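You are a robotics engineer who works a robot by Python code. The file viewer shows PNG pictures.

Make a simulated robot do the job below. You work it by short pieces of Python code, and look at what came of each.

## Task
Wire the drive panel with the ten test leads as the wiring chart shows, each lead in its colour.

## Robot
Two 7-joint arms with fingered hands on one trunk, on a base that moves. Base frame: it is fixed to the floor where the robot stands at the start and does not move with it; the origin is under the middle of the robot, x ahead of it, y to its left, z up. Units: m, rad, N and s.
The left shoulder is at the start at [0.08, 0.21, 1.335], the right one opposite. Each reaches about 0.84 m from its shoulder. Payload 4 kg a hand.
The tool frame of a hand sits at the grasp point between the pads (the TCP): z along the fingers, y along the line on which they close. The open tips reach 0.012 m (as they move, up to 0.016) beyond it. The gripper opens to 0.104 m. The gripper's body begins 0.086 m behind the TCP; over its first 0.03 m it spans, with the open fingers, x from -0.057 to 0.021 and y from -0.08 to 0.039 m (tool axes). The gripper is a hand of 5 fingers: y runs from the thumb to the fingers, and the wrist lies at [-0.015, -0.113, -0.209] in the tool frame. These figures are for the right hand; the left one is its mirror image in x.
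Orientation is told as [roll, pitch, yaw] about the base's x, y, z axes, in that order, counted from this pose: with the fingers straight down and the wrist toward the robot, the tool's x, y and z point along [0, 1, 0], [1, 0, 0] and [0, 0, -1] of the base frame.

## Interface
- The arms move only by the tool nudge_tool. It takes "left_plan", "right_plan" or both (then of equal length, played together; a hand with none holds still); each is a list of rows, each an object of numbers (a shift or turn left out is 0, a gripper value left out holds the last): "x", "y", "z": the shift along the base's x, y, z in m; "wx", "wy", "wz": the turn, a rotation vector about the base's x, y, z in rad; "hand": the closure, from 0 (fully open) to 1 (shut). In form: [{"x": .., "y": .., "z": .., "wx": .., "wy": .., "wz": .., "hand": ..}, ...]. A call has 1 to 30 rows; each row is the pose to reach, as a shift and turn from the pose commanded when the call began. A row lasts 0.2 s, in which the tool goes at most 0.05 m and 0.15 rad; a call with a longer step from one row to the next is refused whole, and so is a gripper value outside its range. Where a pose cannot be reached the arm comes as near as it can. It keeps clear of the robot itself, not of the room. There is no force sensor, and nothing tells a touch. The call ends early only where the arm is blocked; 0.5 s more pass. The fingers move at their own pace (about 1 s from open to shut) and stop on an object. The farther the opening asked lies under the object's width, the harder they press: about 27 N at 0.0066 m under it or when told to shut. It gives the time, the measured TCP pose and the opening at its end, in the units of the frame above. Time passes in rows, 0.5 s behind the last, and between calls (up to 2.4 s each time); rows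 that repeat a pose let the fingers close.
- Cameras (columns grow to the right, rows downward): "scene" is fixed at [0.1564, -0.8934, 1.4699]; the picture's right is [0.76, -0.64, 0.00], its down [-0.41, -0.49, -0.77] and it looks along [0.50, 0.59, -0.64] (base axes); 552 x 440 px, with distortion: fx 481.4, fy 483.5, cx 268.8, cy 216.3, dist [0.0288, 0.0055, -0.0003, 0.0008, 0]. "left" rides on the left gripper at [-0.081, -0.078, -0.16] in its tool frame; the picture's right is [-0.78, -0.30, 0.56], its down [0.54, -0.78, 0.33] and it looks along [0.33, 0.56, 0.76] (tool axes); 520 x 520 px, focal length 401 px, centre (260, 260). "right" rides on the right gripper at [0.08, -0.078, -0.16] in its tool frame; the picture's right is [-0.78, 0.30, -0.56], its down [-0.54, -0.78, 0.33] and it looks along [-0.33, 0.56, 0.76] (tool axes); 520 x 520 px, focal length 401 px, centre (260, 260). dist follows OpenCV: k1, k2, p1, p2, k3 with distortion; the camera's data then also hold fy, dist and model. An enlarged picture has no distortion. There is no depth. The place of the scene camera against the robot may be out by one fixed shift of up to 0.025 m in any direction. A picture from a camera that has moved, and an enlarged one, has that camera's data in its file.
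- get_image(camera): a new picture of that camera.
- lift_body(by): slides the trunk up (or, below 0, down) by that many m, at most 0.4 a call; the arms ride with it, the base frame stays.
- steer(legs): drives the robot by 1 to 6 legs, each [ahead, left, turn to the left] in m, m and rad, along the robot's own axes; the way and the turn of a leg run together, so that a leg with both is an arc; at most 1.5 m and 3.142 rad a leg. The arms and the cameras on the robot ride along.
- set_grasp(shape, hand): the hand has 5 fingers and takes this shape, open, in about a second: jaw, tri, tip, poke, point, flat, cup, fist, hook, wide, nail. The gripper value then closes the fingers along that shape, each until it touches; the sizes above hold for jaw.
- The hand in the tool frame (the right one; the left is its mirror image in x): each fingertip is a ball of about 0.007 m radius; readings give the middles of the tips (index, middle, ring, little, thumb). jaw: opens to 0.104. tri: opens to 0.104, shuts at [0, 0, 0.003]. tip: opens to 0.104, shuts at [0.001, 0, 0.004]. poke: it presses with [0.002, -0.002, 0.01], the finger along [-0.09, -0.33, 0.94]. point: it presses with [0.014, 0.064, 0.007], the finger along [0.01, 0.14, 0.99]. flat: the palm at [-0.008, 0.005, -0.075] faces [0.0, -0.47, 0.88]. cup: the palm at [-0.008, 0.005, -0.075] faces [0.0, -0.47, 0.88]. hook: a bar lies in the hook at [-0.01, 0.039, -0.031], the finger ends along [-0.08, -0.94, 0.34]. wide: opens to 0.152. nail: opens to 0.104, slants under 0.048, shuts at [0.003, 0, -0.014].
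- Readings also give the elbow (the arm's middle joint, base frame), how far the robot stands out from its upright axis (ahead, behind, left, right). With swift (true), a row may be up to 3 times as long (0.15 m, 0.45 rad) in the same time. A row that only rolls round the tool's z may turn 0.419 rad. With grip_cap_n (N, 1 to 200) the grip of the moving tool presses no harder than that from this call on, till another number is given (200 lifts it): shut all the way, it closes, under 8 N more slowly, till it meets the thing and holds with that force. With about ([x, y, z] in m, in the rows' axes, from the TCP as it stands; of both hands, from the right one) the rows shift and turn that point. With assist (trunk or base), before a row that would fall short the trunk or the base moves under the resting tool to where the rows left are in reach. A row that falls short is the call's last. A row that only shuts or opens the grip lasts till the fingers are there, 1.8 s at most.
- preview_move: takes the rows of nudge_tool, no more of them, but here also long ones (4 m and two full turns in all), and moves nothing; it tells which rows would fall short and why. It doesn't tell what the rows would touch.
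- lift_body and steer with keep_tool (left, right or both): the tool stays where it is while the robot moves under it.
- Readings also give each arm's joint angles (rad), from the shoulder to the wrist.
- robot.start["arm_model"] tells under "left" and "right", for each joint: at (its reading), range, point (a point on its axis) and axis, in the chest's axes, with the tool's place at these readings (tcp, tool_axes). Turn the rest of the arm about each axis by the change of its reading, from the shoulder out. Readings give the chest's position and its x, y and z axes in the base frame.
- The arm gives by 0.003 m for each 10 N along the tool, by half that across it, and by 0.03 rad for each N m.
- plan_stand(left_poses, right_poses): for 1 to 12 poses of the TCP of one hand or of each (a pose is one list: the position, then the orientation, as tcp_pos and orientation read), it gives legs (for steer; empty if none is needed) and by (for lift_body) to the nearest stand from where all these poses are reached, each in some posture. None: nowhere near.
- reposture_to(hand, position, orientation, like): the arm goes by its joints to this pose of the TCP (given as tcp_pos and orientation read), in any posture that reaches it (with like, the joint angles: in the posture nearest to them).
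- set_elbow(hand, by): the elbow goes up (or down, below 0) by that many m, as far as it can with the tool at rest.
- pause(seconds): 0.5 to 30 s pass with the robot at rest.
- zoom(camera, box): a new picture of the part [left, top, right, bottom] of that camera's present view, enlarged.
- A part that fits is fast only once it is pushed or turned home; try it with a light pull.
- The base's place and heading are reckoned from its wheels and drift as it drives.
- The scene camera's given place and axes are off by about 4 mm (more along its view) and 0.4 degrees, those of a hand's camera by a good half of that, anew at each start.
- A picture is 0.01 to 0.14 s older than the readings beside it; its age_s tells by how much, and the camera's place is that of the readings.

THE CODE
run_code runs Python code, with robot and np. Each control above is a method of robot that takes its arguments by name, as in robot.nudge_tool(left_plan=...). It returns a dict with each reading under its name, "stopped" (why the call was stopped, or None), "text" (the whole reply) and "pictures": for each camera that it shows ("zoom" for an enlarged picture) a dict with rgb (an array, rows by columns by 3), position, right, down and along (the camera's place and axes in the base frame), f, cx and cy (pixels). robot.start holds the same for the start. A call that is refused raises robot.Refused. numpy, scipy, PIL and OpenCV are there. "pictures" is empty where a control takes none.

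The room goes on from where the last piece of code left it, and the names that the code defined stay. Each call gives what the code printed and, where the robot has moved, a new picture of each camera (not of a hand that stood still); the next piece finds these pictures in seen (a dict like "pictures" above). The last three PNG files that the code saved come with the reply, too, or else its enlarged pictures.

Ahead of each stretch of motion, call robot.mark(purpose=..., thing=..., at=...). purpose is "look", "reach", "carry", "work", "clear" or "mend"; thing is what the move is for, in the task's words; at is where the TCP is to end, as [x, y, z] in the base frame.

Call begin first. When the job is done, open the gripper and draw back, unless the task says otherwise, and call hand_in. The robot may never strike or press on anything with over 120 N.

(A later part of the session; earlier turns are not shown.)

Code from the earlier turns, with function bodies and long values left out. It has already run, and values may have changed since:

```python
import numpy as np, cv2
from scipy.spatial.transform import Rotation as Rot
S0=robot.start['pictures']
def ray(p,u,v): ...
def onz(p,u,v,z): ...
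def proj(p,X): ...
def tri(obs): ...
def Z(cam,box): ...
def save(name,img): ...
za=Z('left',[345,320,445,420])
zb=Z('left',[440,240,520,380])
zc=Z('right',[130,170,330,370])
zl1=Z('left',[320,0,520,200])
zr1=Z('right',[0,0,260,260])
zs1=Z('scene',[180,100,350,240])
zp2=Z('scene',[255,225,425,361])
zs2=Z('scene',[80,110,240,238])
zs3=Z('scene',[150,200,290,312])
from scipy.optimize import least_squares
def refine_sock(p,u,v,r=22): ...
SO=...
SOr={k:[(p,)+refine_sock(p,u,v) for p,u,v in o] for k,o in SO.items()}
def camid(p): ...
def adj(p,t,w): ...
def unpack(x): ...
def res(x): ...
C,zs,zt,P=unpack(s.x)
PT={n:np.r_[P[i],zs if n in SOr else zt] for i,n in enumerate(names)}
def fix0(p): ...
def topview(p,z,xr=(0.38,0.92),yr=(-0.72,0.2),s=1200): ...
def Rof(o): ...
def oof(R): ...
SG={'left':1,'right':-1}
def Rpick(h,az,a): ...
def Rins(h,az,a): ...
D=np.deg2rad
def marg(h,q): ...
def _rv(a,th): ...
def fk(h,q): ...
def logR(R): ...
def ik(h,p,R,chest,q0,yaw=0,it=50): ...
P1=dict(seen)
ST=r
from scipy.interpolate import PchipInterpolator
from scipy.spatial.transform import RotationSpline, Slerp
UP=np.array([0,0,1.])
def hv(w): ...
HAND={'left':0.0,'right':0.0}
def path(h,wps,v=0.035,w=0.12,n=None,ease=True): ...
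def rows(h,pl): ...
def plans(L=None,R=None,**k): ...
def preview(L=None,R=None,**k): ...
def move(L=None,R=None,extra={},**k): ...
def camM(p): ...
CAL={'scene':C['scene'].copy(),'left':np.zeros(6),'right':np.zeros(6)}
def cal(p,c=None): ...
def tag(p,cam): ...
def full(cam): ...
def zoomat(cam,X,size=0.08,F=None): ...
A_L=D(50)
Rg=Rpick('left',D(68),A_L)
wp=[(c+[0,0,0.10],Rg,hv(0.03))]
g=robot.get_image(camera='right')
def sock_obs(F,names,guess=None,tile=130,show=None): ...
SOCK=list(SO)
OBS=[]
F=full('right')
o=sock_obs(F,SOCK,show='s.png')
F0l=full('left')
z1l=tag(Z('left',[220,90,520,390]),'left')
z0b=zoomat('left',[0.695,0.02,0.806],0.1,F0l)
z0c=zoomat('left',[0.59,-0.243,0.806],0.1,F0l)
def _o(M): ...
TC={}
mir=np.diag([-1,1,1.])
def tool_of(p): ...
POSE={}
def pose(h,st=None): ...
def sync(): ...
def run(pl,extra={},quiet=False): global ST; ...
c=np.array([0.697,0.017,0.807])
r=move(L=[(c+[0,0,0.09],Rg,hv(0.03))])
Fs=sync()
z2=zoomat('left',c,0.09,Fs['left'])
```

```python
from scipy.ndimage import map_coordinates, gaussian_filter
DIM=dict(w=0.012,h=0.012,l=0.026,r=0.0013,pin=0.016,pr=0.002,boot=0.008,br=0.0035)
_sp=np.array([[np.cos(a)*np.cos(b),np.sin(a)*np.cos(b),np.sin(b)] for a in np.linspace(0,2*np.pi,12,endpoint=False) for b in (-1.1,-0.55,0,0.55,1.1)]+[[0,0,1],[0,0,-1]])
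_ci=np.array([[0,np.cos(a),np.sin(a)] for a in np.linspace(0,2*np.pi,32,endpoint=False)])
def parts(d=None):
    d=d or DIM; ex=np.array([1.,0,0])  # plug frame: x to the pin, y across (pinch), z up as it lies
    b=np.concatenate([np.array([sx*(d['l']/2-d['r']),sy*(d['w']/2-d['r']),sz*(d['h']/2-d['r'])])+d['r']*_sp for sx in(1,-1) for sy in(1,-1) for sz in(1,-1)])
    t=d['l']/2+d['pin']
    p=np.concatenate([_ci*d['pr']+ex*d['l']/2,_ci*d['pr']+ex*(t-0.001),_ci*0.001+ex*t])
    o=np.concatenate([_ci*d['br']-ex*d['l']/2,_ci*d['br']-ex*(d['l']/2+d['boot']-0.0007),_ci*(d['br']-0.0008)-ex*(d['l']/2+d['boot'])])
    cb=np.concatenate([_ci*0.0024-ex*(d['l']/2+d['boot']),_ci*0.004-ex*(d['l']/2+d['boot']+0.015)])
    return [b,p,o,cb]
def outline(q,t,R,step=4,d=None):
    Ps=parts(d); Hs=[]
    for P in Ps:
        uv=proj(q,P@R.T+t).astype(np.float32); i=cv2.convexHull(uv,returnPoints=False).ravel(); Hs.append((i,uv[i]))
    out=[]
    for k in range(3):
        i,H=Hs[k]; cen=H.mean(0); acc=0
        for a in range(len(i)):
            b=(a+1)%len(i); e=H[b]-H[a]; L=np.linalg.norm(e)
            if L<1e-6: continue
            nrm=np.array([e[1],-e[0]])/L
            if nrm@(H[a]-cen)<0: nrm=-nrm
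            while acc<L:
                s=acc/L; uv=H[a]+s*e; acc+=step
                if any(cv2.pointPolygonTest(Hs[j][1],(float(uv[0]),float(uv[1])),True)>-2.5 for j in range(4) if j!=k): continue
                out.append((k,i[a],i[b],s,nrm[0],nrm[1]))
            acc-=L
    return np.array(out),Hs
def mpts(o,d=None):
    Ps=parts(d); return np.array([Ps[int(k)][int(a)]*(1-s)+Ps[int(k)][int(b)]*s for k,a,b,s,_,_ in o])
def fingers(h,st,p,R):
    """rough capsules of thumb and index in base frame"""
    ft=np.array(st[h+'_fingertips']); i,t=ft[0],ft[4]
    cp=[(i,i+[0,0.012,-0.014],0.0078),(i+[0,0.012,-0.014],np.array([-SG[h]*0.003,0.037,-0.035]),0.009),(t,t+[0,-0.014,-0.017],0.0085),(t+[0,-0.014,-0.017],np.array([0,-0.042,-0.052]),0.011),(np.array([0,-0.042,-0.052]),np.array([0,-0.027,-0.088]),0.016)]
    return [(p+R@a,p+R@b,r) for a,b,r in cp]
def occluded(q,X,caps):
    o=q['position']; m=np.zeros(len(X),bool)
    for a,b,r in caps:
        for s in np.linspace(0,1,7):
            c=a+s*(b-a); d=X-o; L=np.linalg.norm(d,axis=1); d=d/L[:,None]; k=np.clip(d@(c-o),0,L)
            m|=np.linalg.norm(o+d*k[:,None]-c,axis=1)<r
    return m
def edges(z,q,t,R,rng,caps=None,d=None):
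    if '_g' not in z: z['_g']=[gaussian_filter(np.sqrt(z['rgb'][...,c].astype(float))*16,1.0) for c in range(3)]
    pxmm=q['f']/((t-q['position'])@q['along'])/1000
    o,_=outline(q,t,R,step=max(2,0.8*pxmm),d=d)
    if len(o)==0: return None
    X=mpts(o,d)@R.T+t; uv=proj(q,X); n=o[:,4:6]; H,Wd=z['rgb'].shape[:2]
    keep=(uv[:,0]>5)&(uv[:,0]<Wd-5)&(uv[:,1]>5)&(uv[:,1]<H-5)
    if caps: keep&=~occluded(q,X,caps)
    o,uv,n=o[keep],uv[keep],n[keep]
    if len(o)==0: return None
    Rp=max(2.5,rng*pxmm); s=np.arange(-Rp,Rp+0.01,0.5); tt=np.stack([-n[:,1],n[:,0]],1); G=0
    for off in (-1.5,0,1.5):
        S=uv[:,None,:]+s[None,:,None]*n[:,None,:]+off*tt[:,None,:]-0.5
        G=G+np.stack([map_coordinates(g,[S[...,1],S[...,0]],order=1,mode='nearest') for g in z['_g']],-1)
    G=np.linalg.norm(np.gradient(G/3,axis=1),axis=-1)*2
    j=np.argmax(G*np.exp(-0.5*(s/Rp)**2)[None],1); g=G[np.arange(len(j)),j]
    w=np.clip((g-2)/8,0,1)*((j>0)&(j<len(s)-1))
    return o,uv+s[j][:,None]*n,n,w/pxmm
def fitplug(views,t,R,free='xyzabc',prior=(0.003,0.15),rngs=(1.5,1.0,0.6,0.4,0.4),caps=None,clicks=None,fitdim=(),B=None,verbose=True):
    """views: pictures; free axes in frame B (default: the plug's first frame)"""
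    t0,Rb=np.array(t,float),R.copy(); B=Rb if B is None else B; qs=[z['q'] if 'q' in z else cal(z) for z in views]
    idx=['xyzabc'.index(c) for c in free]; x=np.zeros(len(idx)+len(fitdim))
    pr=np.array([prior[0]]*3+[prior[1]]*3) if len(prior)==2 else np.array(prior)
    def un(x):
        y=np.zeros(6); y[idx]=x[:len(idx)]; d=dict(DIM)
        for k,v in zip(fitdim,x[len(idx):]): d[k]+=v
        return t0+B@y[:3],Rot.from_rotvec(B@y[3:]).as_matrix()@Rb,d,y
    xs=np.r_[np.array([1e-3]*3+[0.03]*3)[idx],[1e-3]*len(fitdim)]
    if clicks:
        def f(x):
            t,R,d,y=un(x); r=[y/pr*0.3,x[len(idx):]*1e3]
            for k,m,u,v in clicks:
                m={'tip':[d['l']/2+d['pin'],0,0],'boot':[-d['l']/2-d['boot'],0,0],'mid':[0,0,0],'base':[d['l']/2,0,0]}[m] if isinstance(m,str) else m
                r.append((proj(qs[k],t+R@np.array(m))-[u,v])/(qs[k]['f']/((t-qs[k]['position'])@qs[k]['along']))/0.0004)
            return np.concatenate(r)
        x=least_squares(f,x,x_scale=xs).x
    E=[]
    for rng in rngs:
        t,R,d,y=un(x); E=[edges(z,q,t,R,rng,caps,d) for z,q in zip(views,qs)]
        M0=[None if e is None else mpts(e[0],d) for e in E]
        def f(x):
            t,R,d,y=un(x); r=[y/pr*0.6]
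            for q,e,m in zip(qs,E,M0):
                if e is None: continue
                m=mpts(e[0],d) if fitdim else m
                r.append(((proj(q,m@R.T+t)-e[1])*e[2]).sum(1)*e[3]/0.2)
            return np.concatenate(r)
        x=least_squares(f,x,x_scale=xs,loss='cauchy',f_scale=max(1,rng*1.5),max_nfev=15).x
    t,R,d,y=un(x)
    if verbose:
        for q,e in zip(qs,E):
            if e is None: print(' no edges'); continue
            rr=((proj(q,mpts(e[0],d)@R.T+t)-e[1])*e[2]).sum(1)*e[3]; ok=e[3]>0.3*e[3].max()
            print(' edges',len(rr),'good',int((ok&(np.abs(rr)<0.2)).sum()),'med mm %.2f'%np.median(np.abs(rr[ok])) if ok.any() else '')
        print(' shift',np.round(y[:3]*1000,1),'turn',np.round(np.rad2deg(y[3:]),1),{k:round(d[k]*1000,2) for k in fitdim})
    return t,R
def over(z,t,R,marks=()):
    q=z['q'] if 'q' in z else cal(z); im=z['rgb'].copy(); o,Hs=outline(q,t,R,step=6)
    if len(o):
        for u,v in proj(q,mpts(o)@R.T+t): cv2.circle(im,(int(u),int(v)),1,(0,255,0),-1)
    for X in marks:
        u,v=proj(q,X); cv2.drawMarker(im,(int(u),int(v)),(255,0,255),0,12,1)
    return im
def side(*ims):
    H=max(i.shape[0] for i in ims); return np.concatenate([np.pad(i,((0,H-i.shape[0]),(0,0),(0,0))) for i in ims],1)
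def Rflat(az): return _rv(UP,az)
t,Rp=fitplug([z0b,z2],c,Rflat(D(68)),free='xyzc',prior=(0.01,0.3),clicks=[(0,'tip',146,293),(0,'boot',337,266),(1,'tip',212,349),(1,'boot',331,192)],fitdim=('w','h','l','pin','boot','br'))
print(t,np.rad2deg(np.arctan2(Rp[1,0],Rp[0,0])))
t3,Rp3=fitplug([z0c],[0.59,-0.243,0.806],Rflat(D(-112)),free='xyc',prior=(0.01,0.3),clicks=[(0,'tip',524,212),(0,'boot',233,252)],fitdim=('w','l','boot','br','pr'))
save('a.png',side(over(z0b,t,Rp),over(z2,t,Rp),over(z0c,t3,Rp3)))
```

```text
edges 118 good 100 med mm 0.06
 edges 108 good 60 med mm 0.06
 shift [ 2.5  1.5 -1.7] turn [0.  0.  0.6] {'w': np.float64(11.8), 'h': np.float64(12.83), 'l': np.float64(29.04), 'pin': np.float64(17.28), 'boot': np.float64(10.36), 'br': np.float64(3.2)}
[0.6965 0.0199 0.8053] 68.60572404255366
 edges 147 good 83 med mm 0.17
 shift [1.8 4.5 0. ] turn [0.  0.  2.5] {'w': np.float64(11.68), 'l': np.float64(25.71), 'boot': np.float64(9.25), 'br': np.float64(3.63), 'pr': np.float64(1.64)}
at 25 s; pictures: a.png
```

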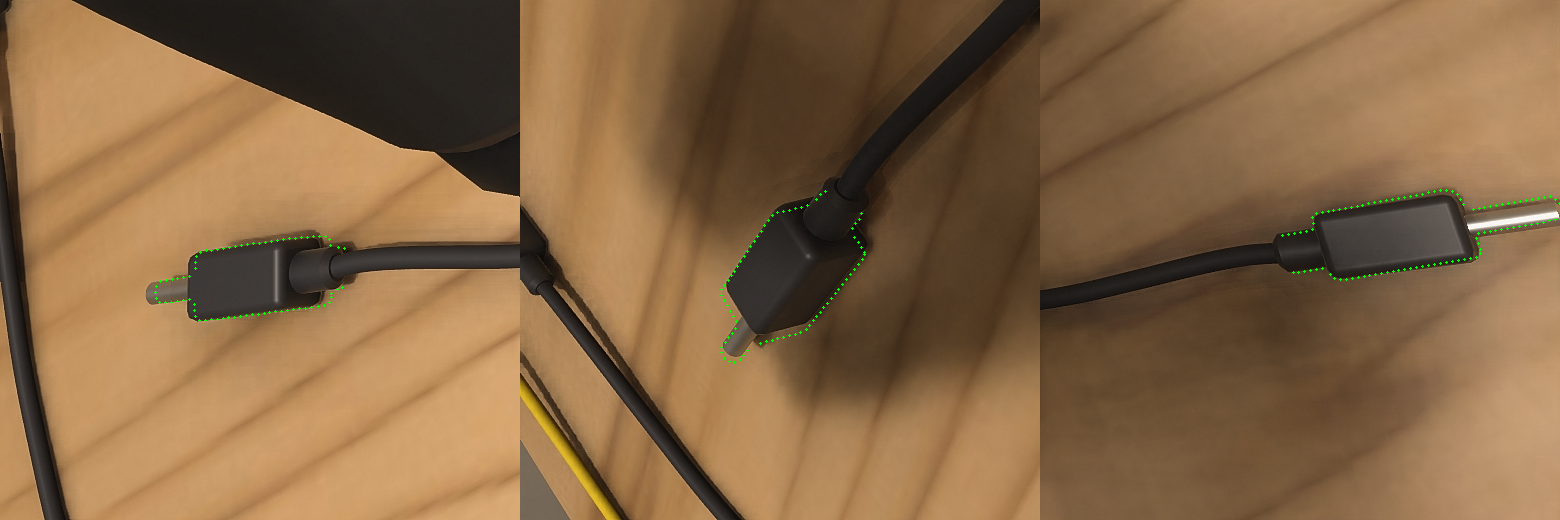

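```python
DIM.update(w=0.012,h=0.012,l=0.026,pin=0.017,boot=0.009,br=0.0034)
TIPS={'red2_L':82,'blue2_L':85,'blue1_L':86,'blkM_L':68,'blkM_R':-111,'blue1_R':-96,'yel2_L':85,'blue2_R':-95,'yel1_N':174,'blkF_N':174,'yel1_F':-4,'blkF_F':-4,'red1_L':86,'blk1_L':90,'or_L':85,'or_R':-97,'red1_R':-96,'blk1_R':-94,'red2_R':-96}
PL={n:(PT[n]-0.030*np.array([np.cos(D(a)),np.sin(D(a)),0]),D(a)) for n,a in TIPS.items()}
def inview(q,X,m=25):
    if (X-q['position'])@q['along']<0.05: return False
    u,v=proj(q,X); H,Wd=q['rgb'].shape[:2]; return m<u<Wd-m and m<v<H-m
def crop(im,uv,s=150,out=200):
    M=np.array([[out/s,0,out/2-uv[0]*out/s],[0,out/s,out/2-uv[1]*out/s]]); return cv2.warpAffine(im,M,(out,out))
def sheet(ims,n=8):
    ims=ims+[np.zeros_like(ims[0])]*(-len(ims)%n); return np.concatenate([np.concatenate(ims[i:i+n],1) for i in range(0,len(ims),n)],0)
def gridfit(z,t,az,rad=0.005,caps=None):
    """coarse search of a plug lying flat, then the edge fit"""
    q=z['q'] if 'q' in z else cal(z); R=Rflat(az); edges(z,q,t,R,1)
    if '_d' not in z: z['_d']=[[np.gradient(gaussian_filter(g,0.8),axis=a) for a in (1,0)] for g in z['_g']]
    o,_=outline(q,t,R,step=3); m=mpts(o); n=o[:,4:6]; best=(-1,)
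    pxmm=q['f']/((t-q['position'])@q['along'])/1000; st=max(0.0004,0.0012/pxmm)
    g=np.arange(-rad,rad+1e-9,st); dd=np.array([[a,b,0] for a in g for b in g])
    for da in D(np.array([-4,-2,0,2,4])):
        uv=proj(q,(m@Rflat(az+da).T+t)[None]+dd[:,None,:])-0.5; G=0
        for gx,gy in z['_d']:
            G=G+(map_coordinates(gx,[uv[...,1],uv[...,0]],order=1)*n[:,0]+map_coordinates(gy,[uv[...,1],uv[...,0]],order=1)*n[:,1])**2
        s=np.minimum(np.sqrt(G),12).mean(1); i=np.argmax(s)
        if s[i]>best[0]: best=(s[i],t+dd[i],az+da)
    t,R=fitplug([z],best[1],Rflat(best[2]),free='xyc',rngs=(0.8,0.5,0.4),caps=caps,verbose=False)
    return t,np.arctan2(R[1,0],R[0,0]),best[0]
VW=[]; ims=[]
def addview(name,cam,epoch,items):
    VW.append(dict(name=name,cam=cam,epoch=epoch,obs=items))
def plugobs(z,names,shift=(0,0,0),q=None):
    if q is not None: z['q']=q
    q=z['q'] if 'q' in z else cal(z); out=[]
    for n in names:
        t,az,s=gridfit(z,PL[n][0]+shift,PL[n][1]); uv=proj(q,t); pxmm=q['f']/((t-q['position'])@q['along'])/1000
        im=crop(over(z,t,Rflat(az)),uv,60*pxmm); cv2.putText(im,n,(3,14),0,0.5,(255,255,255)); ims.append(im)
        out.append((n,{k:v for k,v in z.items() if k in('position','right','down','along','f','cx','cy')},uv[0],uv[1],0.3*pxmm,az))
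    return out
sh=np.array([0.001,-0.002,0])
it=[]
for n in ('blkM_L','blue1_L','blue2_L','blkF_F','yel1_F'): it+=plugobs(zoomat('left',PL[n][0],0.08,Fs['left']),[n],sh)
addview('L2','left',1,it)
addview('L1','left',1,plugobs(z1l,['blue2_R','blue1_R','red2_L','yel2_L'],sh)+plugobs(z0b,['blkM_L'],sh)+plugobs(z0c,['blkM_R'],sh))
it=[(n,v[0],v[1],v[2],0.15*v[0]['f']/((PT[n]-v[0]['position'])@v[0]['along'])/1000,None) for n,v in OBS[0].items()]
addview('R1','right',1,it+plugobs(zoomat('right',PL['red2_R'][0],0.08,Fs['right']),['red2_R'],sh))
addview('L0','left',0,plugobs(zl1,['blue2_L','blue1_L','blkM_L'],q=fix0(zl1))+plugobs(za,['yel1_N','blkF_N'],q=fix0(za))+plugobs(zb,['red1_L'],q=fix0(zb)))
so=lambda cam:[(n,p,u,v,0.6,None) for n,o in SOr.items() for p,u,v in o if camid(p)==cam]
addview('R0','right',0,so('right')+plugobs(zr1,['red2_L','blue1_R','yel2_L','blkM_R','red1_R','or_L'],q=fix0(zr1))+plugobs(zc,['or_R','red1_R','blk1_R','blkM_R'],q=fix0(zc)))
addview('S','scene',0,so('scene')+plugobs(zs1,['red2_L','blue2_L','blue1_L','blkM_L','blkM_R','blue1_R','yel2_L','blue2_R','yel1_F','blkF_F'],q=fix0(zs1))+plugobs(zs2,['blkF_N','red1_L','blk1_L','or_L'],q=fix0(zs2))+plugobs(zp2,['red2_R'],q=fix0(zp2))+plugobs(zs3,['or_R'],q=fix0(zs3)))
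save('a.png',sheet(ims))
```

```text
at 32 s; pictures: a.png
```

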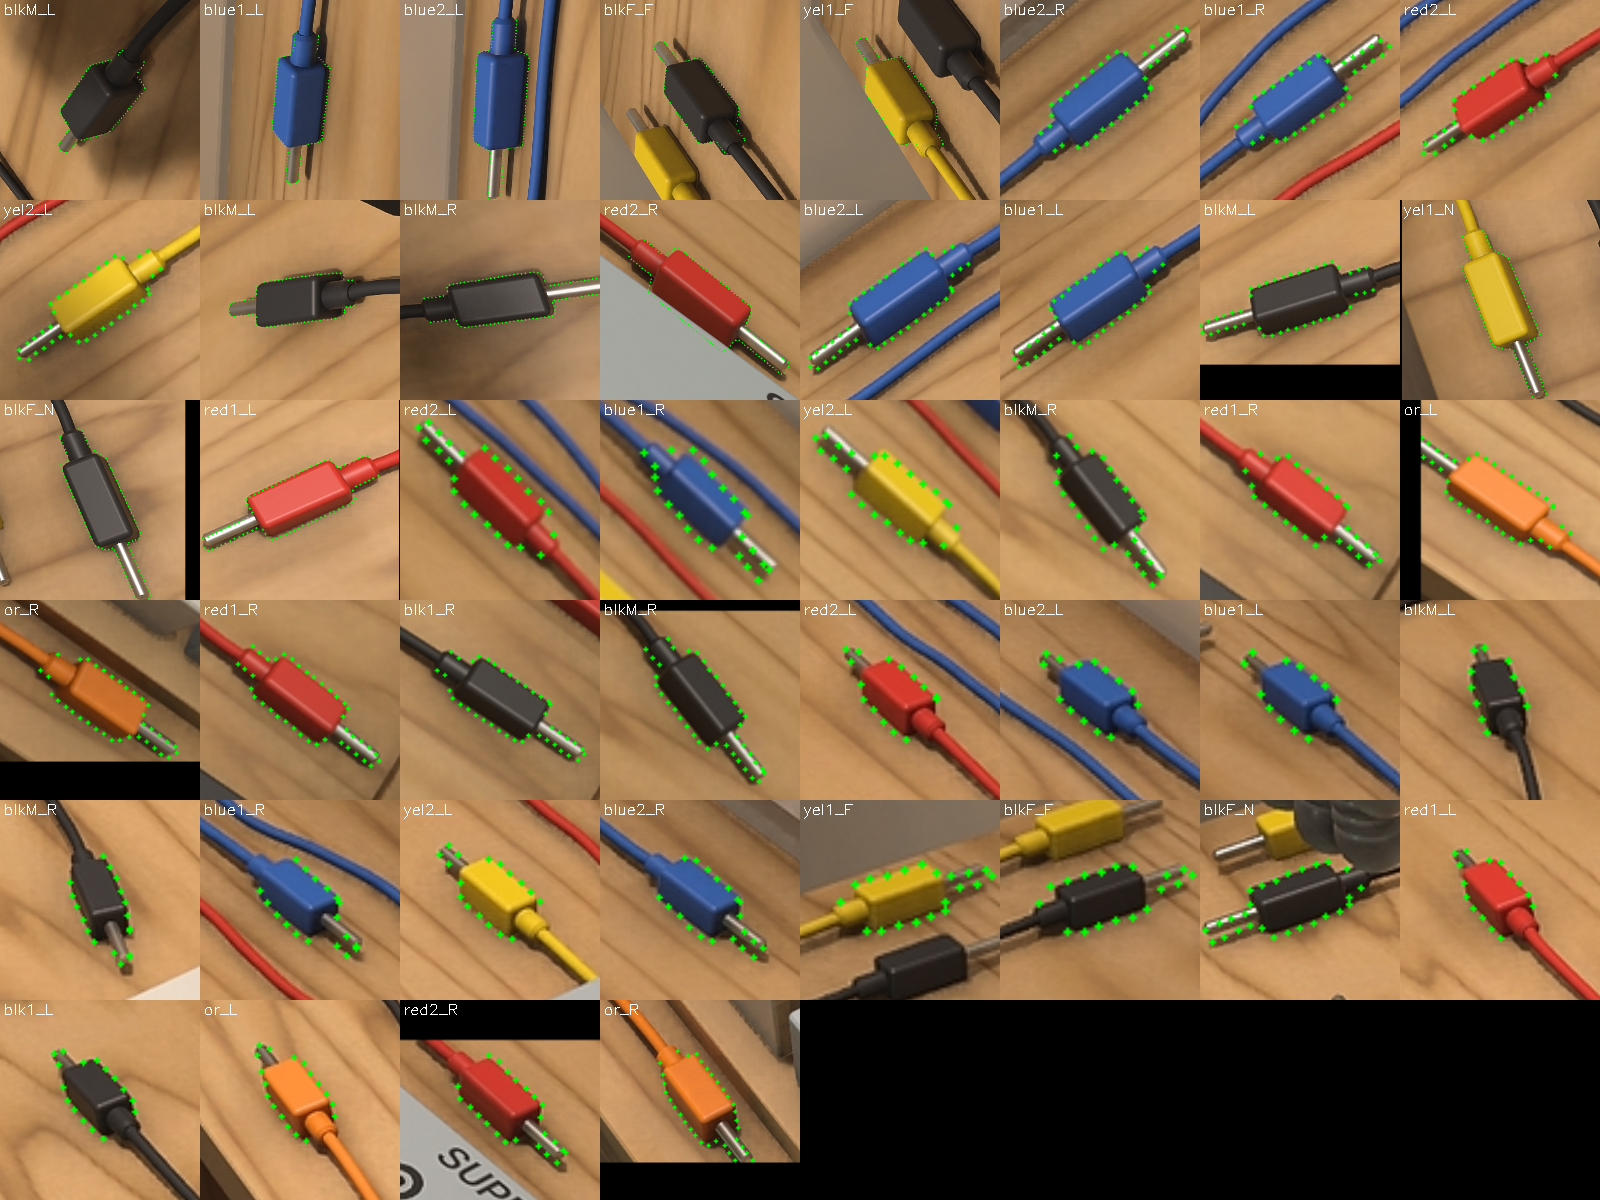

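```python
def rotm(w): return cv2.Rodrigues(np.asarray(w,float))[0]
def BA(VW,sn=(0.0004,0.001),verbose=True):
    nm=sorted({o[0] for V in VW for o in V['obs']}); ix={n:i for i,n in enumerate(nm)}; nv=len(VW)
    X0=np.array([(PT[n] if n in SO else PL[n][0])[:2] for n in nm]); iss=np.array([n in SO for n in nm])
    pk=[]
    for V in VW:
        p=V['obs'][0][1]; M=_o(camM(p))
        pk.append((np.array(p['position']),M,np.array([ix[o[0]] for o in V['obs']]),np.array([[(o[2]-o[1]['cx'])/o[1]['f'],(o[3]-o[1]['cy'])/o[1]['f']] for o in V['obs']]),np.array([o[4]/o[1]['f'] for o in V['obs']])))
    def un(x): return {'scene':x[0:6],'left':x[6:12],'right':x[12:18]},x[18:21],x[21],x[22],x[23:23+6*nv].reshape(-1,6),x[23+6*nv:].reshape(-1,2)
    def f(x,parts=False):
        Cc,od,zs,zt,N,XY=un(x); X=np.c_[XY,np.where(iss,zs,zt)]; r=[]
        for V,(pos,M,i,uv,sg),nz in zip(VW,pk,N):
            c=Cc[V['cam']]
            if V['cam']=='scene': pos=pos+c[:3]; M=rotm(c[3:])@M
            else:
                pos=pos+M@c[:3]+nz[:3]; M=rotm(nz[3:])@M@rotm(c[3:])
                if V['epoch']==0: Rz=rotm([0,0,od[2]]); pos=Rz@(pos-[0.14,-0.26,0])+[0.14+od[0],-0.26+od[1],0]; M=Rz@M
            d=(X[i]-pos)@M; r.append(((d[:,:2]/d[:,2:]-uv)/sg[:,None]).ravel())
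        if parts: return r
        r+=[Cc['scene'][:3]/0.015,Cc['scene'][3:]/0.008,od/[0.006,0.006,0.01],(N[:,:3]/sn[0]).ravel(),(N[:,3:]/sn[1]).ravel()]
        for c in('left','right'): r+=[Cc[c][:3]/0.0017,Cc[c][3:]/0.003]
        return np.concatenate(r)
    x0=np.r_[CAL['scene'],CAL['left'],CAL['right'],0,0,0,PT['KG'][2],PL['blkM_L'][0][2],np.zeros(6*nv),X0.ravel()]
    s=least_squares(f,x0,x_scale=0.001,loss='soft_l1',f_scale=2,max_nfev=30)
    Cc,od,zs,zt,N,XY=un(s.x); sd=np.sqrt(np.diag(np.linalg.pinv(s.jac.T@s.jac)))
    if verbose:
        for i,k in enumerate(Cc): print(k,np.round(Cc[k]*1000,1),'sd',np.round(sd[6*i:6*i+6]*1000,1))
        print('odo',od,'zs %.4f+-%.4f zt %.4f+-%.4f'%(zs,sd[21],zt,sd[22]))
        for V,rr,nz in list(zip(VW,f(s.x,True),N))[-10:]: print(V['name'],len(rr)//2,'rms %.2f'%np.sqrt(np.mean(rr**2)),np.round(nz*1000,1))
    return Cc,zs,zt,{n:np.r_[XY[i],zs if iss[i] else zt] for i,n in enumerate(nm)}
def adopt(o):
    Cc,zs,zt,X=o
    for k in Cc: CAL[k]=Cc[k].copy()
    for n in X:
        if n in SO: PT[n]=X[n]
        else: PL[n]=(X[n],PL[n][1])
o=BA(VW); adopt(o)
for n in PL:
    az=[ob[5] for V in VW for ob in V['obs'] if ob[0]==n]
    az=[PL[n][1]+(a-PL[n][1]+np.pi)%(2*np.pi)-np.pi for a in az]; PL[n]=(PL[n][0],np.median(az))
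    print(n,PL[n][0],np.round(np.rad2deg(az),1))
```

```text
scene [ 13.1  -3.3 -10.7  -1.6  10.2   3.9] sd [2.3 2.8 2.3 1.3 1.2 1.8]
left [ 1.1  0.6  3.5 -1.8  2.8  0. ] sd [1.1 1.2 1.3 1.9 2.2 1.8]
right [-0.1  0.2 -1.9  1.6  1.1 -0.8] sd [1.2 1.4 1.3 1.7 1.8 1.6]
odo [ 0.0037 -0.005   0.0026] zs 0.8418+-0.0014 zt 0.8049+-0.0015
L2 5 rms 0.39 [ 0.1  0.   0.1  0.1 -0.2  0.3]
L1 6 rms 0.51 [-0.   0.2 -0.2  0.4  0.3 -0.2]
R1 15 rms 0.13 [-0.1 -0.2 -0.1 -0.5  0.  -0.3]
L0 6 rms 0.41 [ 0.  -0.3  0.  -0.7 -0.2 -0. ]
R0 18 rms 0.43 [ 0.   0.3  0.1  0.4 -0.1  0.4]
S 45 rms 0.33 [-0.  0.  0.  0. -0. -0.]
red2_L [ 0.7825 -0.159   0.8049] [83.7 82.9 80.7]
blue2_L [ 0.8362 -0.064   0.8049] [86.9 87.5 84.6]
blue1_L [0.8206 0.0244 0.8049] [83.9 90.7 84.1]
blkM_L [0.6958 0.0183 0.8049] [68.1 68.6 68.2 68.1]
blkM_R [ 0.5932 -0.2459  0.8049] [-111.2 -116.5 -112.6 -111.9]
blue1_R [ 0.7961 -0.2577  0.8049] [-100.1 -105.7 -101.2]
yel2_L [ 0.7317 -0.2526  0.8049] [87.1 92.5 83.6]
blue2_R [ 0.8133 -0.3466  0.8049] [ -92.2 -100.8]
yel1_N [0.5339 0.1393 0.8049] [175.9]
blkF_N [0.5146 0.1039 0.8049] [174.7 180.7]
yel1_F [0.8162 0.1175 0.8049] [-3.4 -9.9]
blkF_F [0.7964 0.0786 0.8049] [ -4.1 -11.5]
red1_L [0.5576 0.0097 0.8049] [87.  84.4]
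blk1_L [0.4975 0.0186 0.8049] [87.]
or_L [ 0.4527 -0.1192  0.8049] [86.3 84.9]
or_R [ 0.4284 -0.4014  0.8049] [-96.7 -96.3]
red1_R [ 0.535  -0.2731  0.8049] [-96.8 -97.2]
blk1_R [ 0.488  -0.2645  0.8049] [-93.1]
red2_R [ 0.7438 -0.4394  0.8049] [ -99.2 -100.2]
at 32 s; pictures: none, as the robot has not moved
```

```python
BM=np.array([0.0004,0,0.0035])
def grasp_pose(n,back=0.0025,dz=0.002,a=None,roll=0):
    t,az=PL[n]; R=Rpick('left',az,A_L if a is None else a); e=np.array([np.cos(az),np.sin(az),0]); R=_rv(e,roll)@R
    return t-back*e+[0,0,dz]-R@BM,R
pg,Rg=grasp_pose('blkM_L')
r=move(L=[(pg+[0,0,0.022],Rg,hv(0.03))],v=0.025)
print(r['left_fingertips'])
Fs=sync(); print(POSE['left'][0])
z3=zoomat('left',pg+[0,0,0.011],0.075,Fs['left'])
pp,RR=pose('left',r); caps=fingers('left',r,pp,RR)
t,az,s=gridfit(z3,PL['blkM_L'][0],PL['blkM_L'][1],rad=0.003,caps=caps); print(t,np.rad2deg(az))
ft=np.array(r['left_fingertips'])
save('a.png',over(z3,t,Rflat(az),[pp+RR@ft[0],pp+RR@ft[4]]))
```

```text
left 4 rows; at [0.6952 0.0127 0.8311] err mm [ 1.5 -0.5  0.3] rot [-0.     0.003 -0.001] w 0.0276 q [0.183, 0.023, -0.101, 1.59, -0.614, -0.733, -0.363]
[[-0.0001, 0.0218, 0.0039], [0.0087, -0.0039, -0.0469], [0.0245, -0.0069, -0.054], [0.0357, -0.0073, -0.062], [0.0005, -0.0219, 0.0031]]
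[0.6953 0.0141 0.8313]
[0.6985 0.022  0.8049] 67.99600249352332
at 36 s; pictures: scene, left, a.png
```

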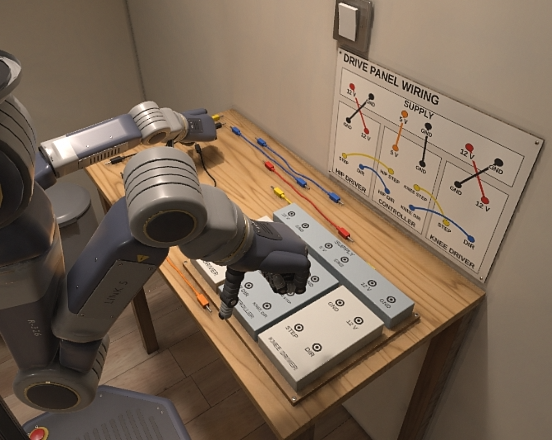

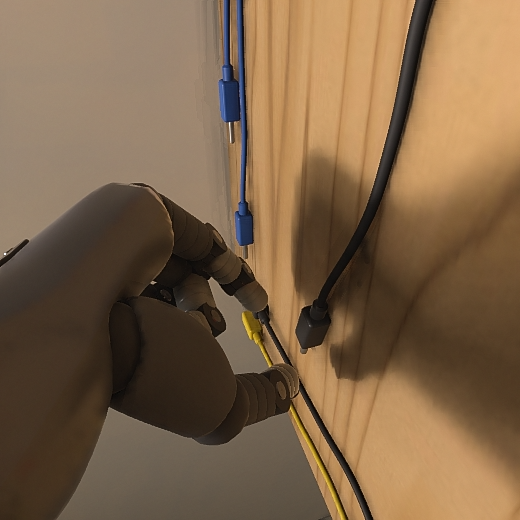

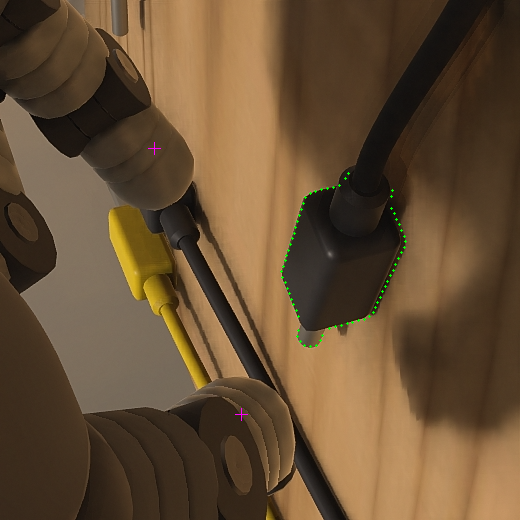

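```python
# nominal camera in the tool frame, averaged
Ms=[_o(pose('left',robot.start)[1].T@camM(S0['left'])),mir@_o(pose('right',robot.start)[1].T@camM(S0['right']))@mir,_o(RR.T@camM(Fs['left'])),_o(np.array([[-0.7767,0.5343,0.3338],[-0.2962,-0.7774,0.555],[0.5559,0.3321,0.762]])),mir@_o(np.array([[-0.776,-0.5349,-0.3342],[0.2966,-0.777,0.5552],[-0.5566,0.3317,0.7617]]))@mir]
Mn=_o(sum(Ms)); print(Mn, RR.T@(Fs['left']['position']-pp))
TC={'left':(np.array([-0.0805,-0.078,-0.160]),Mn),'right':(np.array([0.0802,-0.0776,-0.160]),mir@Mn@mir)}
def intool(z,c=None):
    """the picture's camera, in its own hand's tool frame"""
    t,M=TC[z['cam']]; q=dict(z); q['position']=t; q['right'],q['down'],q['along']=M.T; return cal(q,c)
zt1=zoomat('left',pp+RR@[0,0,0.003],0.065,Fs['left'])
zt2=zoomat('right',pose('right',r)[0]+pose('right',r)[1]@np.array(r['right_fingertips'][0]),0.035,Fs['right'])
zt3=zoomat('right',pose('right',r)[0]+pose('right',r)[1]@np.array(r['right_fingertips'][4]),0.035,Fs['right'])
def balls(z,st,c=None,rad=0.007):
    q=intool(z,c); im=z['rgb'].copy()
    for k in (0,4):
        X=np.array(st[z['cam']+'_fingertips'][k]); d=X-q['position']; d/=np.linalg.norm(d); a=np.cross(d,[1,0,0]); a/=np.linalg.norm(a); b=np.cross(d,a)
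        for th in np.linspace(0,2*np.pi,40):
            u,v=proj(q,X+rad*(a*np.cos(th)+b*np.sin(th))); cv2.circle(im,(int(u),int(v)),1,(0,255,0),-1)
        print(z['cam'],k,proj(q,X))
    return im
save('a.png',side(balls(zt1,r),balls(zt2,r),balls(zt3,r)))
```

```text
[[-0.7764  0.5348  0.3336]
 [-0.2965 -0.7769  0.5554]
 [ 0.5562  0.3323  0.7617]] [-0.079  -0.0784 -0.1588]
left 0 [210.939  131.2363]
left 4 [310.6271 438.0452]
right 0 [249.2728 245.6983]
right 4 [-215.3126 1552.2794]
right 0 [  709.5728 -1078.2017]
right 4 [244.9874 228.3794]
at 38 s; pictures: a.png
```

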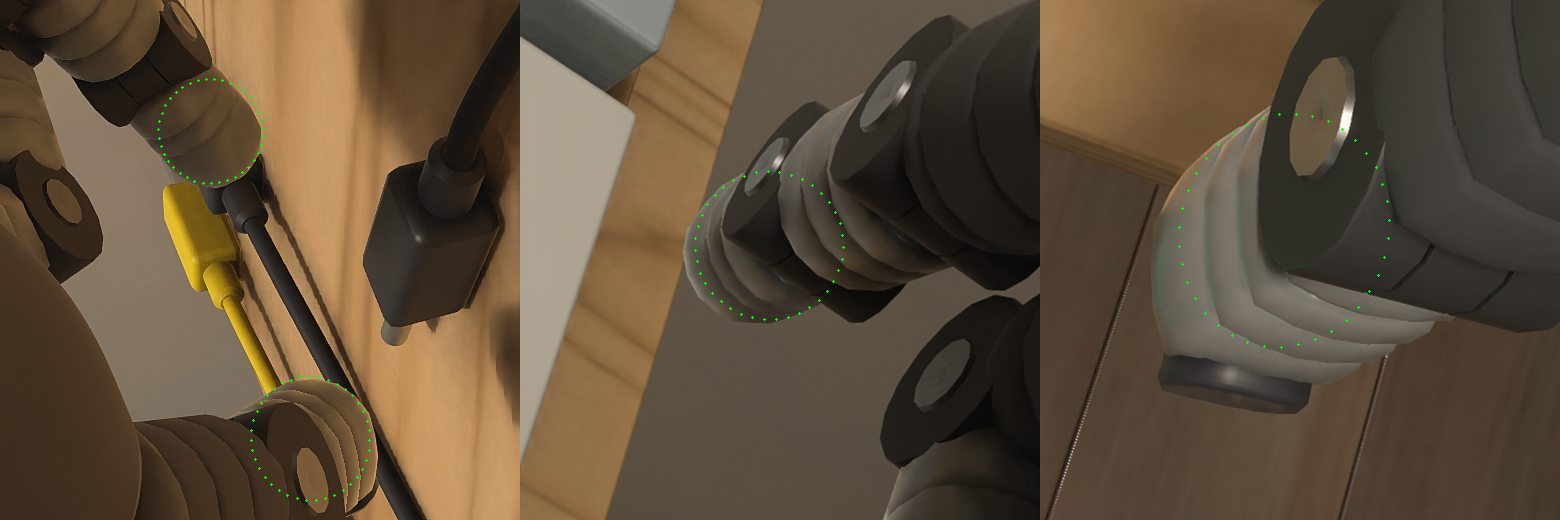

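```python
def ravg(Rs,ws): return _o(sum(w*R for R,w in zip(Rs,ws)))
CMD={'left':(np.array([0.6566,-0.2140,0.9587])+[0.0396,0.2312,-0.0619]+[-0.0012,-0.0033,-0.0655],Rg.copy()),
     'right':(None,None)}
pr_,Rr_=pose('right',r); pc_,Rc_=tool_of(Fs['right']); CMD['right']=((pr_+pc_)/2,ravg([Rr_,Rc_],[1,1]))
print(CMD['right'][0],pr_,pc_)
EST={}; FRESH={'left':True,'right':True}
def reading(h): return np.array(ST[h+'_tcp_pos']),Rof(ST[h+'_orientation'])
def pose(h,st=None):
    if st is not None: return np.array(st[h+'_tcp_pos']),Rof(st[h+'_orientation'])
    return CMD[h]
def rawfull(cam): return tag(robot.get_image(camera=cam)['pictures'][cam],cam)
def setcam(p):
    if p['cam']!='scene':
        P,R=EST[p['cam']]; t,M=TC[p['cam']]; p['position']=P+R@t; p['right'],p['down'],p['along']=(R@M).T; p['tool']=(P.copy(),R.copy())
    return p
def sync(free=('left','right'),show=False):
    Fs={h:rawfull(h) for h in ('left','right')}
    for h in Fs:
        p1,R1=reading(h); p2,R2=tool_of(Fs[h]); pm=(p1+p2)/2; Rm=ravg([R1,R2],[1,1]); pc,Rc=CMD[h]
        if show: print(h,'tcp-cmd',np.round((p1-pc)*1000,1),'cam-cmd',np.round((p2-pc)*1000,1),'rot',np.round(logR(R1@Rc.T)*1000,1),np.round(logR(R2@Rc.T)*1000,1))
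        if h in free:
            if FRESH[h]:
                k=0.25 if np.linalg.norm(pm-pc)<0.004 else 1.0
                CMD[h]=(pc+k*(pm-pc),ravg([Rc,Rm],[1-k,k])); EST[h]=(pc+max(k,0.55)*(pm-pc),ravg([Rc,Rm],[0.4,0.6]) if k<1 else Rm); FRESH[h]=False
        else: EST[h]=(pm,Rm)
        setcam(Fs[h])
    Fs['scene']=rawfull('scene')
    return Fs
def full(cam): return setcam(rawfull(cam))
def zoomat(cam,X,size=0.08,F=None):
    F=F or full(cam); q=cal(F); uv=proj(q,X); d=(np.array(X)-q['position'])@q['along']
    H,Wd=F['rgb'].shape[:2]; s=min(H,max(size/d*F['f'],H/6)); sw=s*Wd/H
    l=np.clip(uv[0]-sw/2,0,Wd-sw); t=np.clip(uv[1]-s/2,0,H-s)
    return setcam(tag(Z(cam,[l,t,l+sw,t+s]),cam))
def run(pl,extra={},quiet=False):
    global ST
    rw={h+'_plan':rows(h,p) for h,p in pl.items()}
    r=robot.nudge_tool(**rw,**extra); ST=r
    for h,p in pl.items():
        HAND[h]=p[-1][2]; pp,RR=reading(h); CMD[h]=(p[-1][0].copy(),p[-1][1].copy()); FRESH[h]=True
        if not quiet: print(h,len(p),'rows; at',pp,'err mm',np.round((pp-p[-1][0])*1000,1),'rot',np.round(logR(RR@p[-1][1].T),3),'w',r[h+'_gripper_width'],'q',np.round(r[h+'_joint angles'],2))
        if r['stopped']: CMD[h]=(pp,RR)
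    if r['stopped']: print('STOPPED',r['stopped'],r['text'][:400])
    return r
Fs=sync(show=True)
z3=zoomat('left',pg+[0,0,0.011],0.075,Fs['left'])
caps=fingers('left',ST,*EST['left'])
t,az,s=gridfit(z3,PL['blkM_L'][0],PL['blkM_L'][1],rad=0.004,caps=caps); print(t,np.rad2deg(az))
ims=[]; addview('L3','left',1,plugobs(z3,['blkM_L'])+plugobs(zoomat('left',PL['blue2_L'][0],0.08,Fs['left']),['blue2_L'])+plugobs(zoomat('left',PL['blue1_L'][0],0.08,Fs['left']),['blue1_L']))
o=BA(VW); adopt(o); print(PL['blkM_L'])
t,az,s=gridfit(z3,PL['blkM_L'][0],PL['blkM_L'][1],rad=0.004,caps=caps); print(t,np.rad2deg(az))
save('a.png',sheet(ims,3))
```

```text
[ 0.4273 -0.5832  0.9907] [ 0.4264 -0.5838  0.9912] [ 0.4283 -0.5825  0.9901]
left tcp-cmd [ 0.2 -1.2 -0.2] cam-cmd [0.3 1.2 0.5] rot [-0.4  3.4 -0.6] [0.2 2.5 0.4]
right tcp-cmd [-0.9 -0.6  0.5] cam-cmd [ 0.9  0.5 -0.5] rot [ 0.3 -0.3 -0. ] [-0.3  0.3 -0. ]
[0.6973 0.0198 0.8049] 67.7592986747396
scene [ 13.4  -2.5 -11.1  -1.4  10.1   3.9] sd [2.2 2.6 2.2 1.3 1.2 1.7]
left [ 1.2  0.6  3.2 -2.1  2.1  0.2] sd [1.1 1.2 1.2 1.8 1.9 1.7]
right [-0.2 -0.1 -2.1  1.7  0.9 -0.7] sd [1.2 1.4 1.3 1.7 1.7 1.6]
odo [ 0.0039 -0.0054  0.0026] zs 0.8424+-0.0012 zt 0.8055+-0.0013
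L2 5 rms 0.40 [ 0.2  0.1  0.2  0.3 -0.4  0.3]
L1 6 rms 0.51 [-0.   0.2 -0.2  0.3  0.3 -0.2]
R1 15 rms 0.14 [-0.1 -0.2 -0.  -0.5  0.  -0.3]
L0 6 rms 0.44 [ 0.  -0.3  0.  -0.7 -0.2 -0. ]
R0 18 rms 0.43 [ 0.   0.3  0.1  0.4 -0.1  0.4]
S 45 rms 0.33 [-0. -0.  0.  0. -0. -0.]
L3 3 rms 0.47 [-0.1 -0.1 -0.1 -0.   0.2  0. ]
(array([0.6955, 0.0181, 0.8055]), np.float64(1.189423917002939))
[0.696  0.0187 0.8055] 67.6384600951812
at 43 s; pictures: a.png
```

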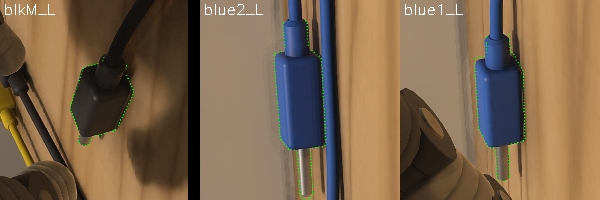

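```python
PL['blkM_L']=(t,D(68))
pg,Rg=grasp_pose('blkM_L')
pg=pg+CMD['left'][0]-EST['left'][0]
pl=plans(L=[(pg,Rg,hv(0.03))],v=0.009,ease=False)
pl['left']+=[(pg,Rg,1.0)]
r=run(pl)
print(r['left_fingertips'])
Fs=sync(free=('right',),show=True)
z4=zoomat('left',pg,0.06,Fs['left'])
```

```text
left 4 rows; at [0.6952 0.0129 0.8115] err mm [ 1.3 -0.8  2.1] rot [-0.001  0.     0.003] w 0.0097 q [ 0.18  0.01 -0.1   1.53 -0.66 -0.67 -0.3 ]
[[0.0004, 0.0141, 0.0055], [0.0087, -0.0039, -0.0469], [0.0245, -0.0069, -0.054], [0.0357, -0.0073, -0.062], [0.0006, -0.0136, 0.0027]]
left tcp-cmd [ 1.3 -0.8  2.1] cam-cmd [0.8 0.2 2. ] rot [-0.6  0.2  3. ] [ 0.9 -1.1  2.5]
right tcp-cmd [ 0.3 -0.1  1.3] cam-cmd [ 0.9  0.4 -0.6] rot [ 0.3 -0.3 -0. ] [-0.1  0.3 -0. ]
at 48 s; pictures: scene, left, 088_zoom.png
```

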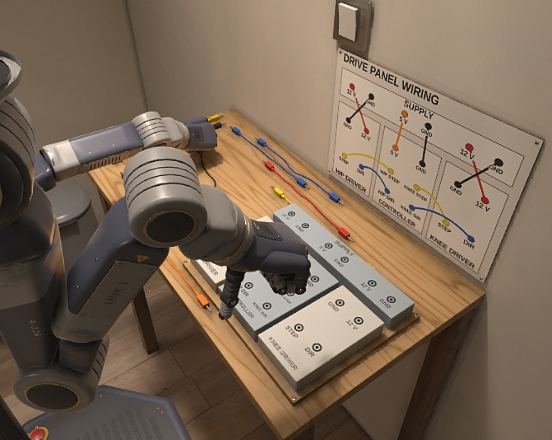

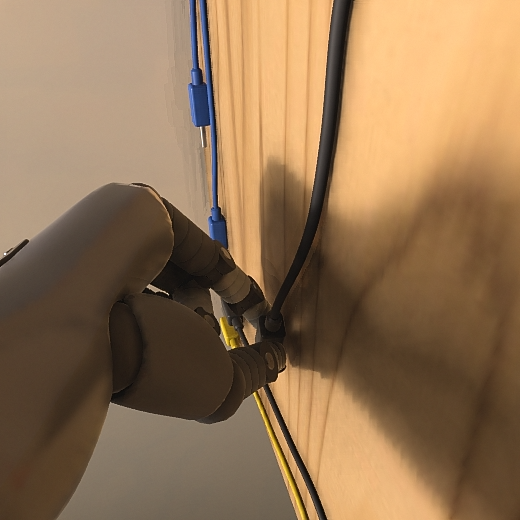

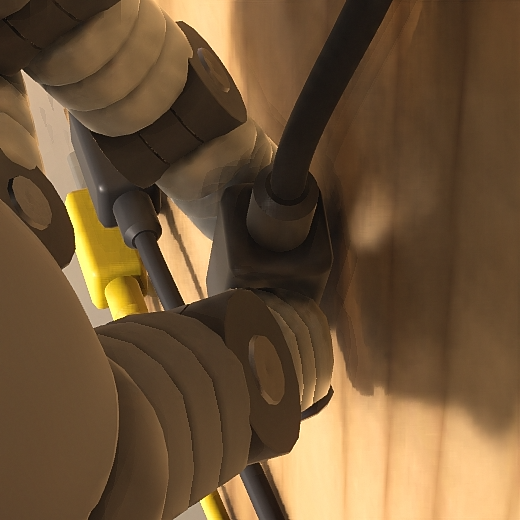

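```python
A_R=D(60)
H1=np.array([0.60,-0.18,1.13]); RH=Rpick('left',D(70),D(0))
wl=[(pg+[-0.003,-0.007,0.03],Rg,1.0),(np.array([0.635,-0.13,0.97]),Rpick('left',D(69),D(20)),1.0),(H1,RH,1.0)]
Rr=Rins('right',D(-110),A_R)
wr=[(np.array([0.54,-0.37,0.97]),Rr,hv(0.045))]
preview(L=wl,R=wr,v=0.03)
robot.mark(purpose='carry',thing='black test lead',at=list(H1))
r=move(L=wl,R=wr,v=0.03)
print(r['left_fingertips'])
```

```text
16 rows: every row is in reach
left fingertips at the last pose, as now bent (base frame): [[0.609, -0.184, 1.125], [0.602, -0.17, 1.188], [0.604, -0.154, 1.195], [0.607, -0.142, 1.201], [0.591, -0.177, 1.127]]
right fingertips at the last pose, as now bent (base frame): [[0.594, -0.389, 0.969], [0.525, -0.398, 1.007], [0.515, -0.413, 1.006], [0.511, -0.425, 1.006], [0.483, -0.348, 0.969]]
left 16 rows; at [ 0.6005 -0.1792  1.1297] err mm [ 0.5  0.8 -0.3] rot [ 0.001 -0.001 -0.001] w 0.0028 q [-0.87  1.23  0.87  2.07 -0.87 -2.02 -0.88]
right 16 rows; at [ 0.5396 -0.3685  0.9704] err mm [-0.4  1.5  0.4] rot [ 0.     0.008 -0.002] w 0.0431 q [-0.2   0.01 -0.15  2.23  0.01 -1.44  0.76]
[[-0.0015, 0.0109, 0.0044], [0.0076, -0.0025, -0.0593], [0.026, -0.0043, -0.0652], [0.0367, -0.005, -0.0711], [-0.0008, -0.0111, 0.0031]]
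at 55 s; pictures: scene, right, left
```

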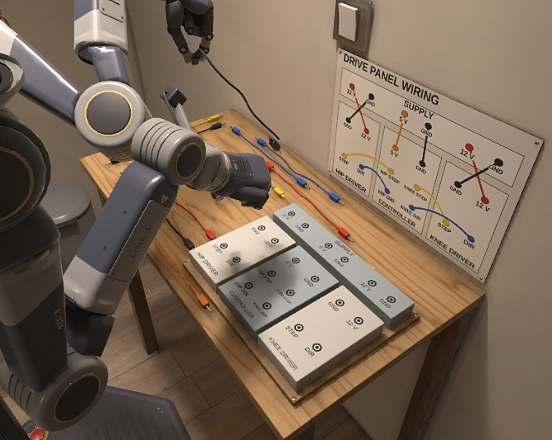

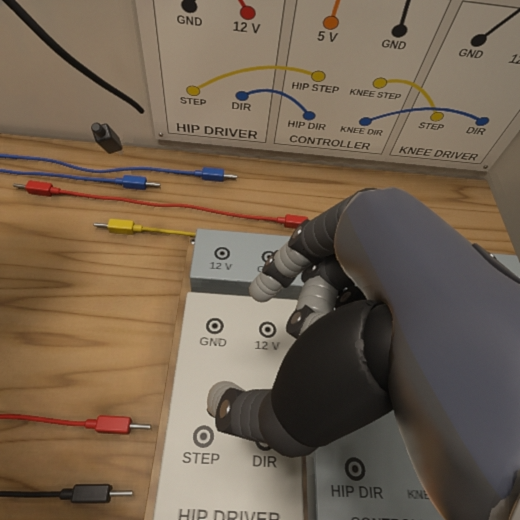

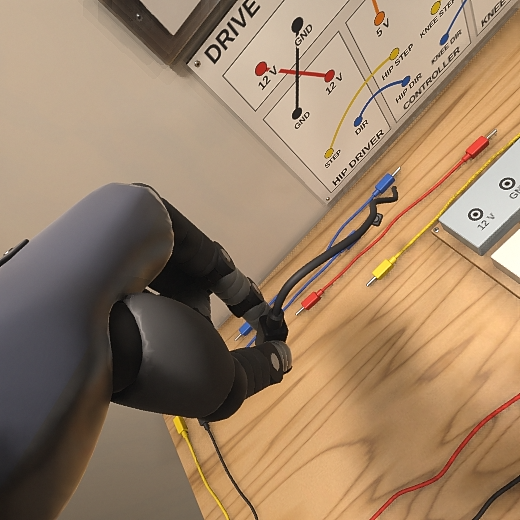

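```python
Fs=sync(show=True)
pl_,Rl_=EST['left']
za1=zoomat('left',pl_,0.06,Fs['left']); za2=zoomat('scene',pl_,0.1,Fs['scene'])
save('a.png',side(Fs['scene']['rgb'],Fs['right']['rgb'],Fs['left']['rgb'])); save('b.png',side(za1['rgb'],za2['rgb']))
```

```text
left tcp-cmd [ 0.5  0.8 -0.3] cam-cmd [-0.1  2.2 -0.4] rot [ 0.6 -1.3 -0.9] [ 3.2 -1.9  1.1]
right tcp-cmd [-0.4  1.5  0.4] cam-cmd [ 1.1 -0.1  0.1] rot [ 0.3  8.4 -1.9] [ 0.4  5.8 -2.1]
at 59 s; pictures: a.png, b.png
```

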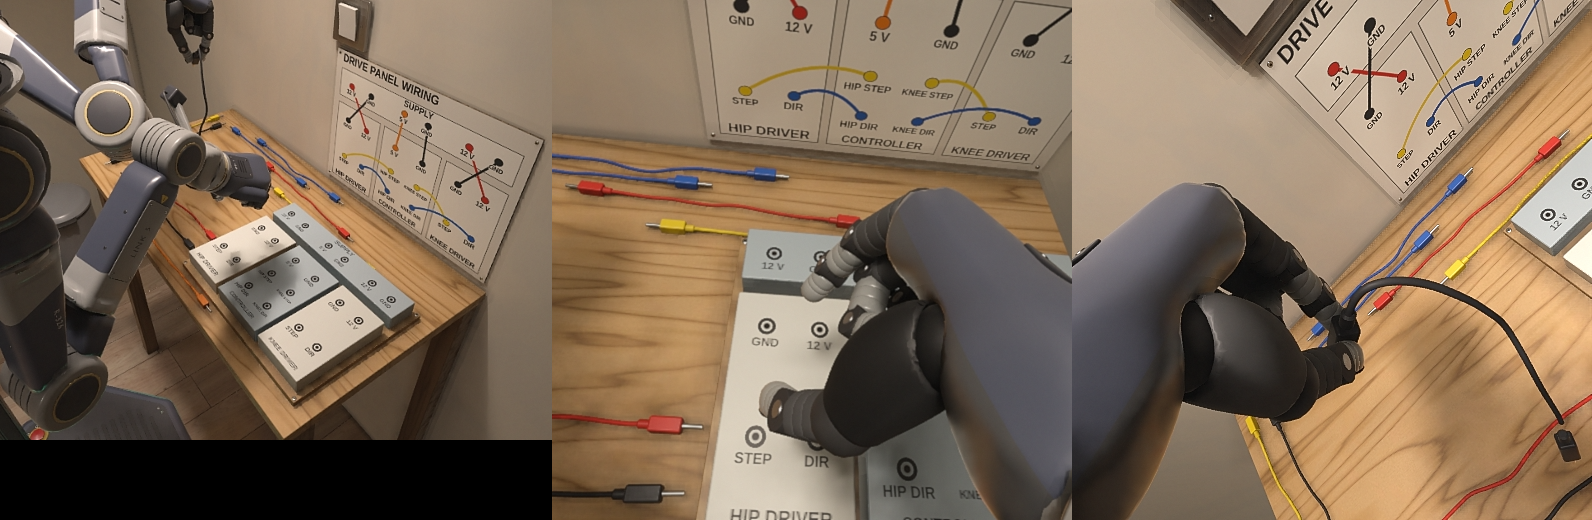

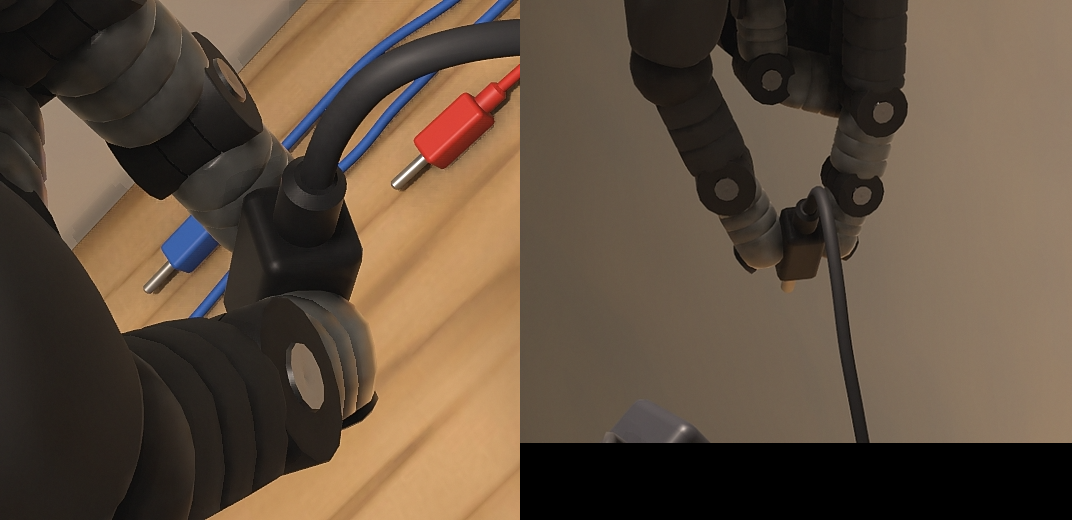

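```python
ims=[]
for i in range(12):
    g=robot.get_image(camera='left'); ims.append(cv2.resize(g['pictures']['left']['rgb'][100:520,180:520],None,fx=0.7,fy=0.7))
    print(g['text'],end=' | ')
save('a.png',sheet(ims,6))
```

```text
taken | taken | taken | taken | taken | taken | taken | taken | taken | taken | taken | taken |
at 61 s; pictures: a.png
```

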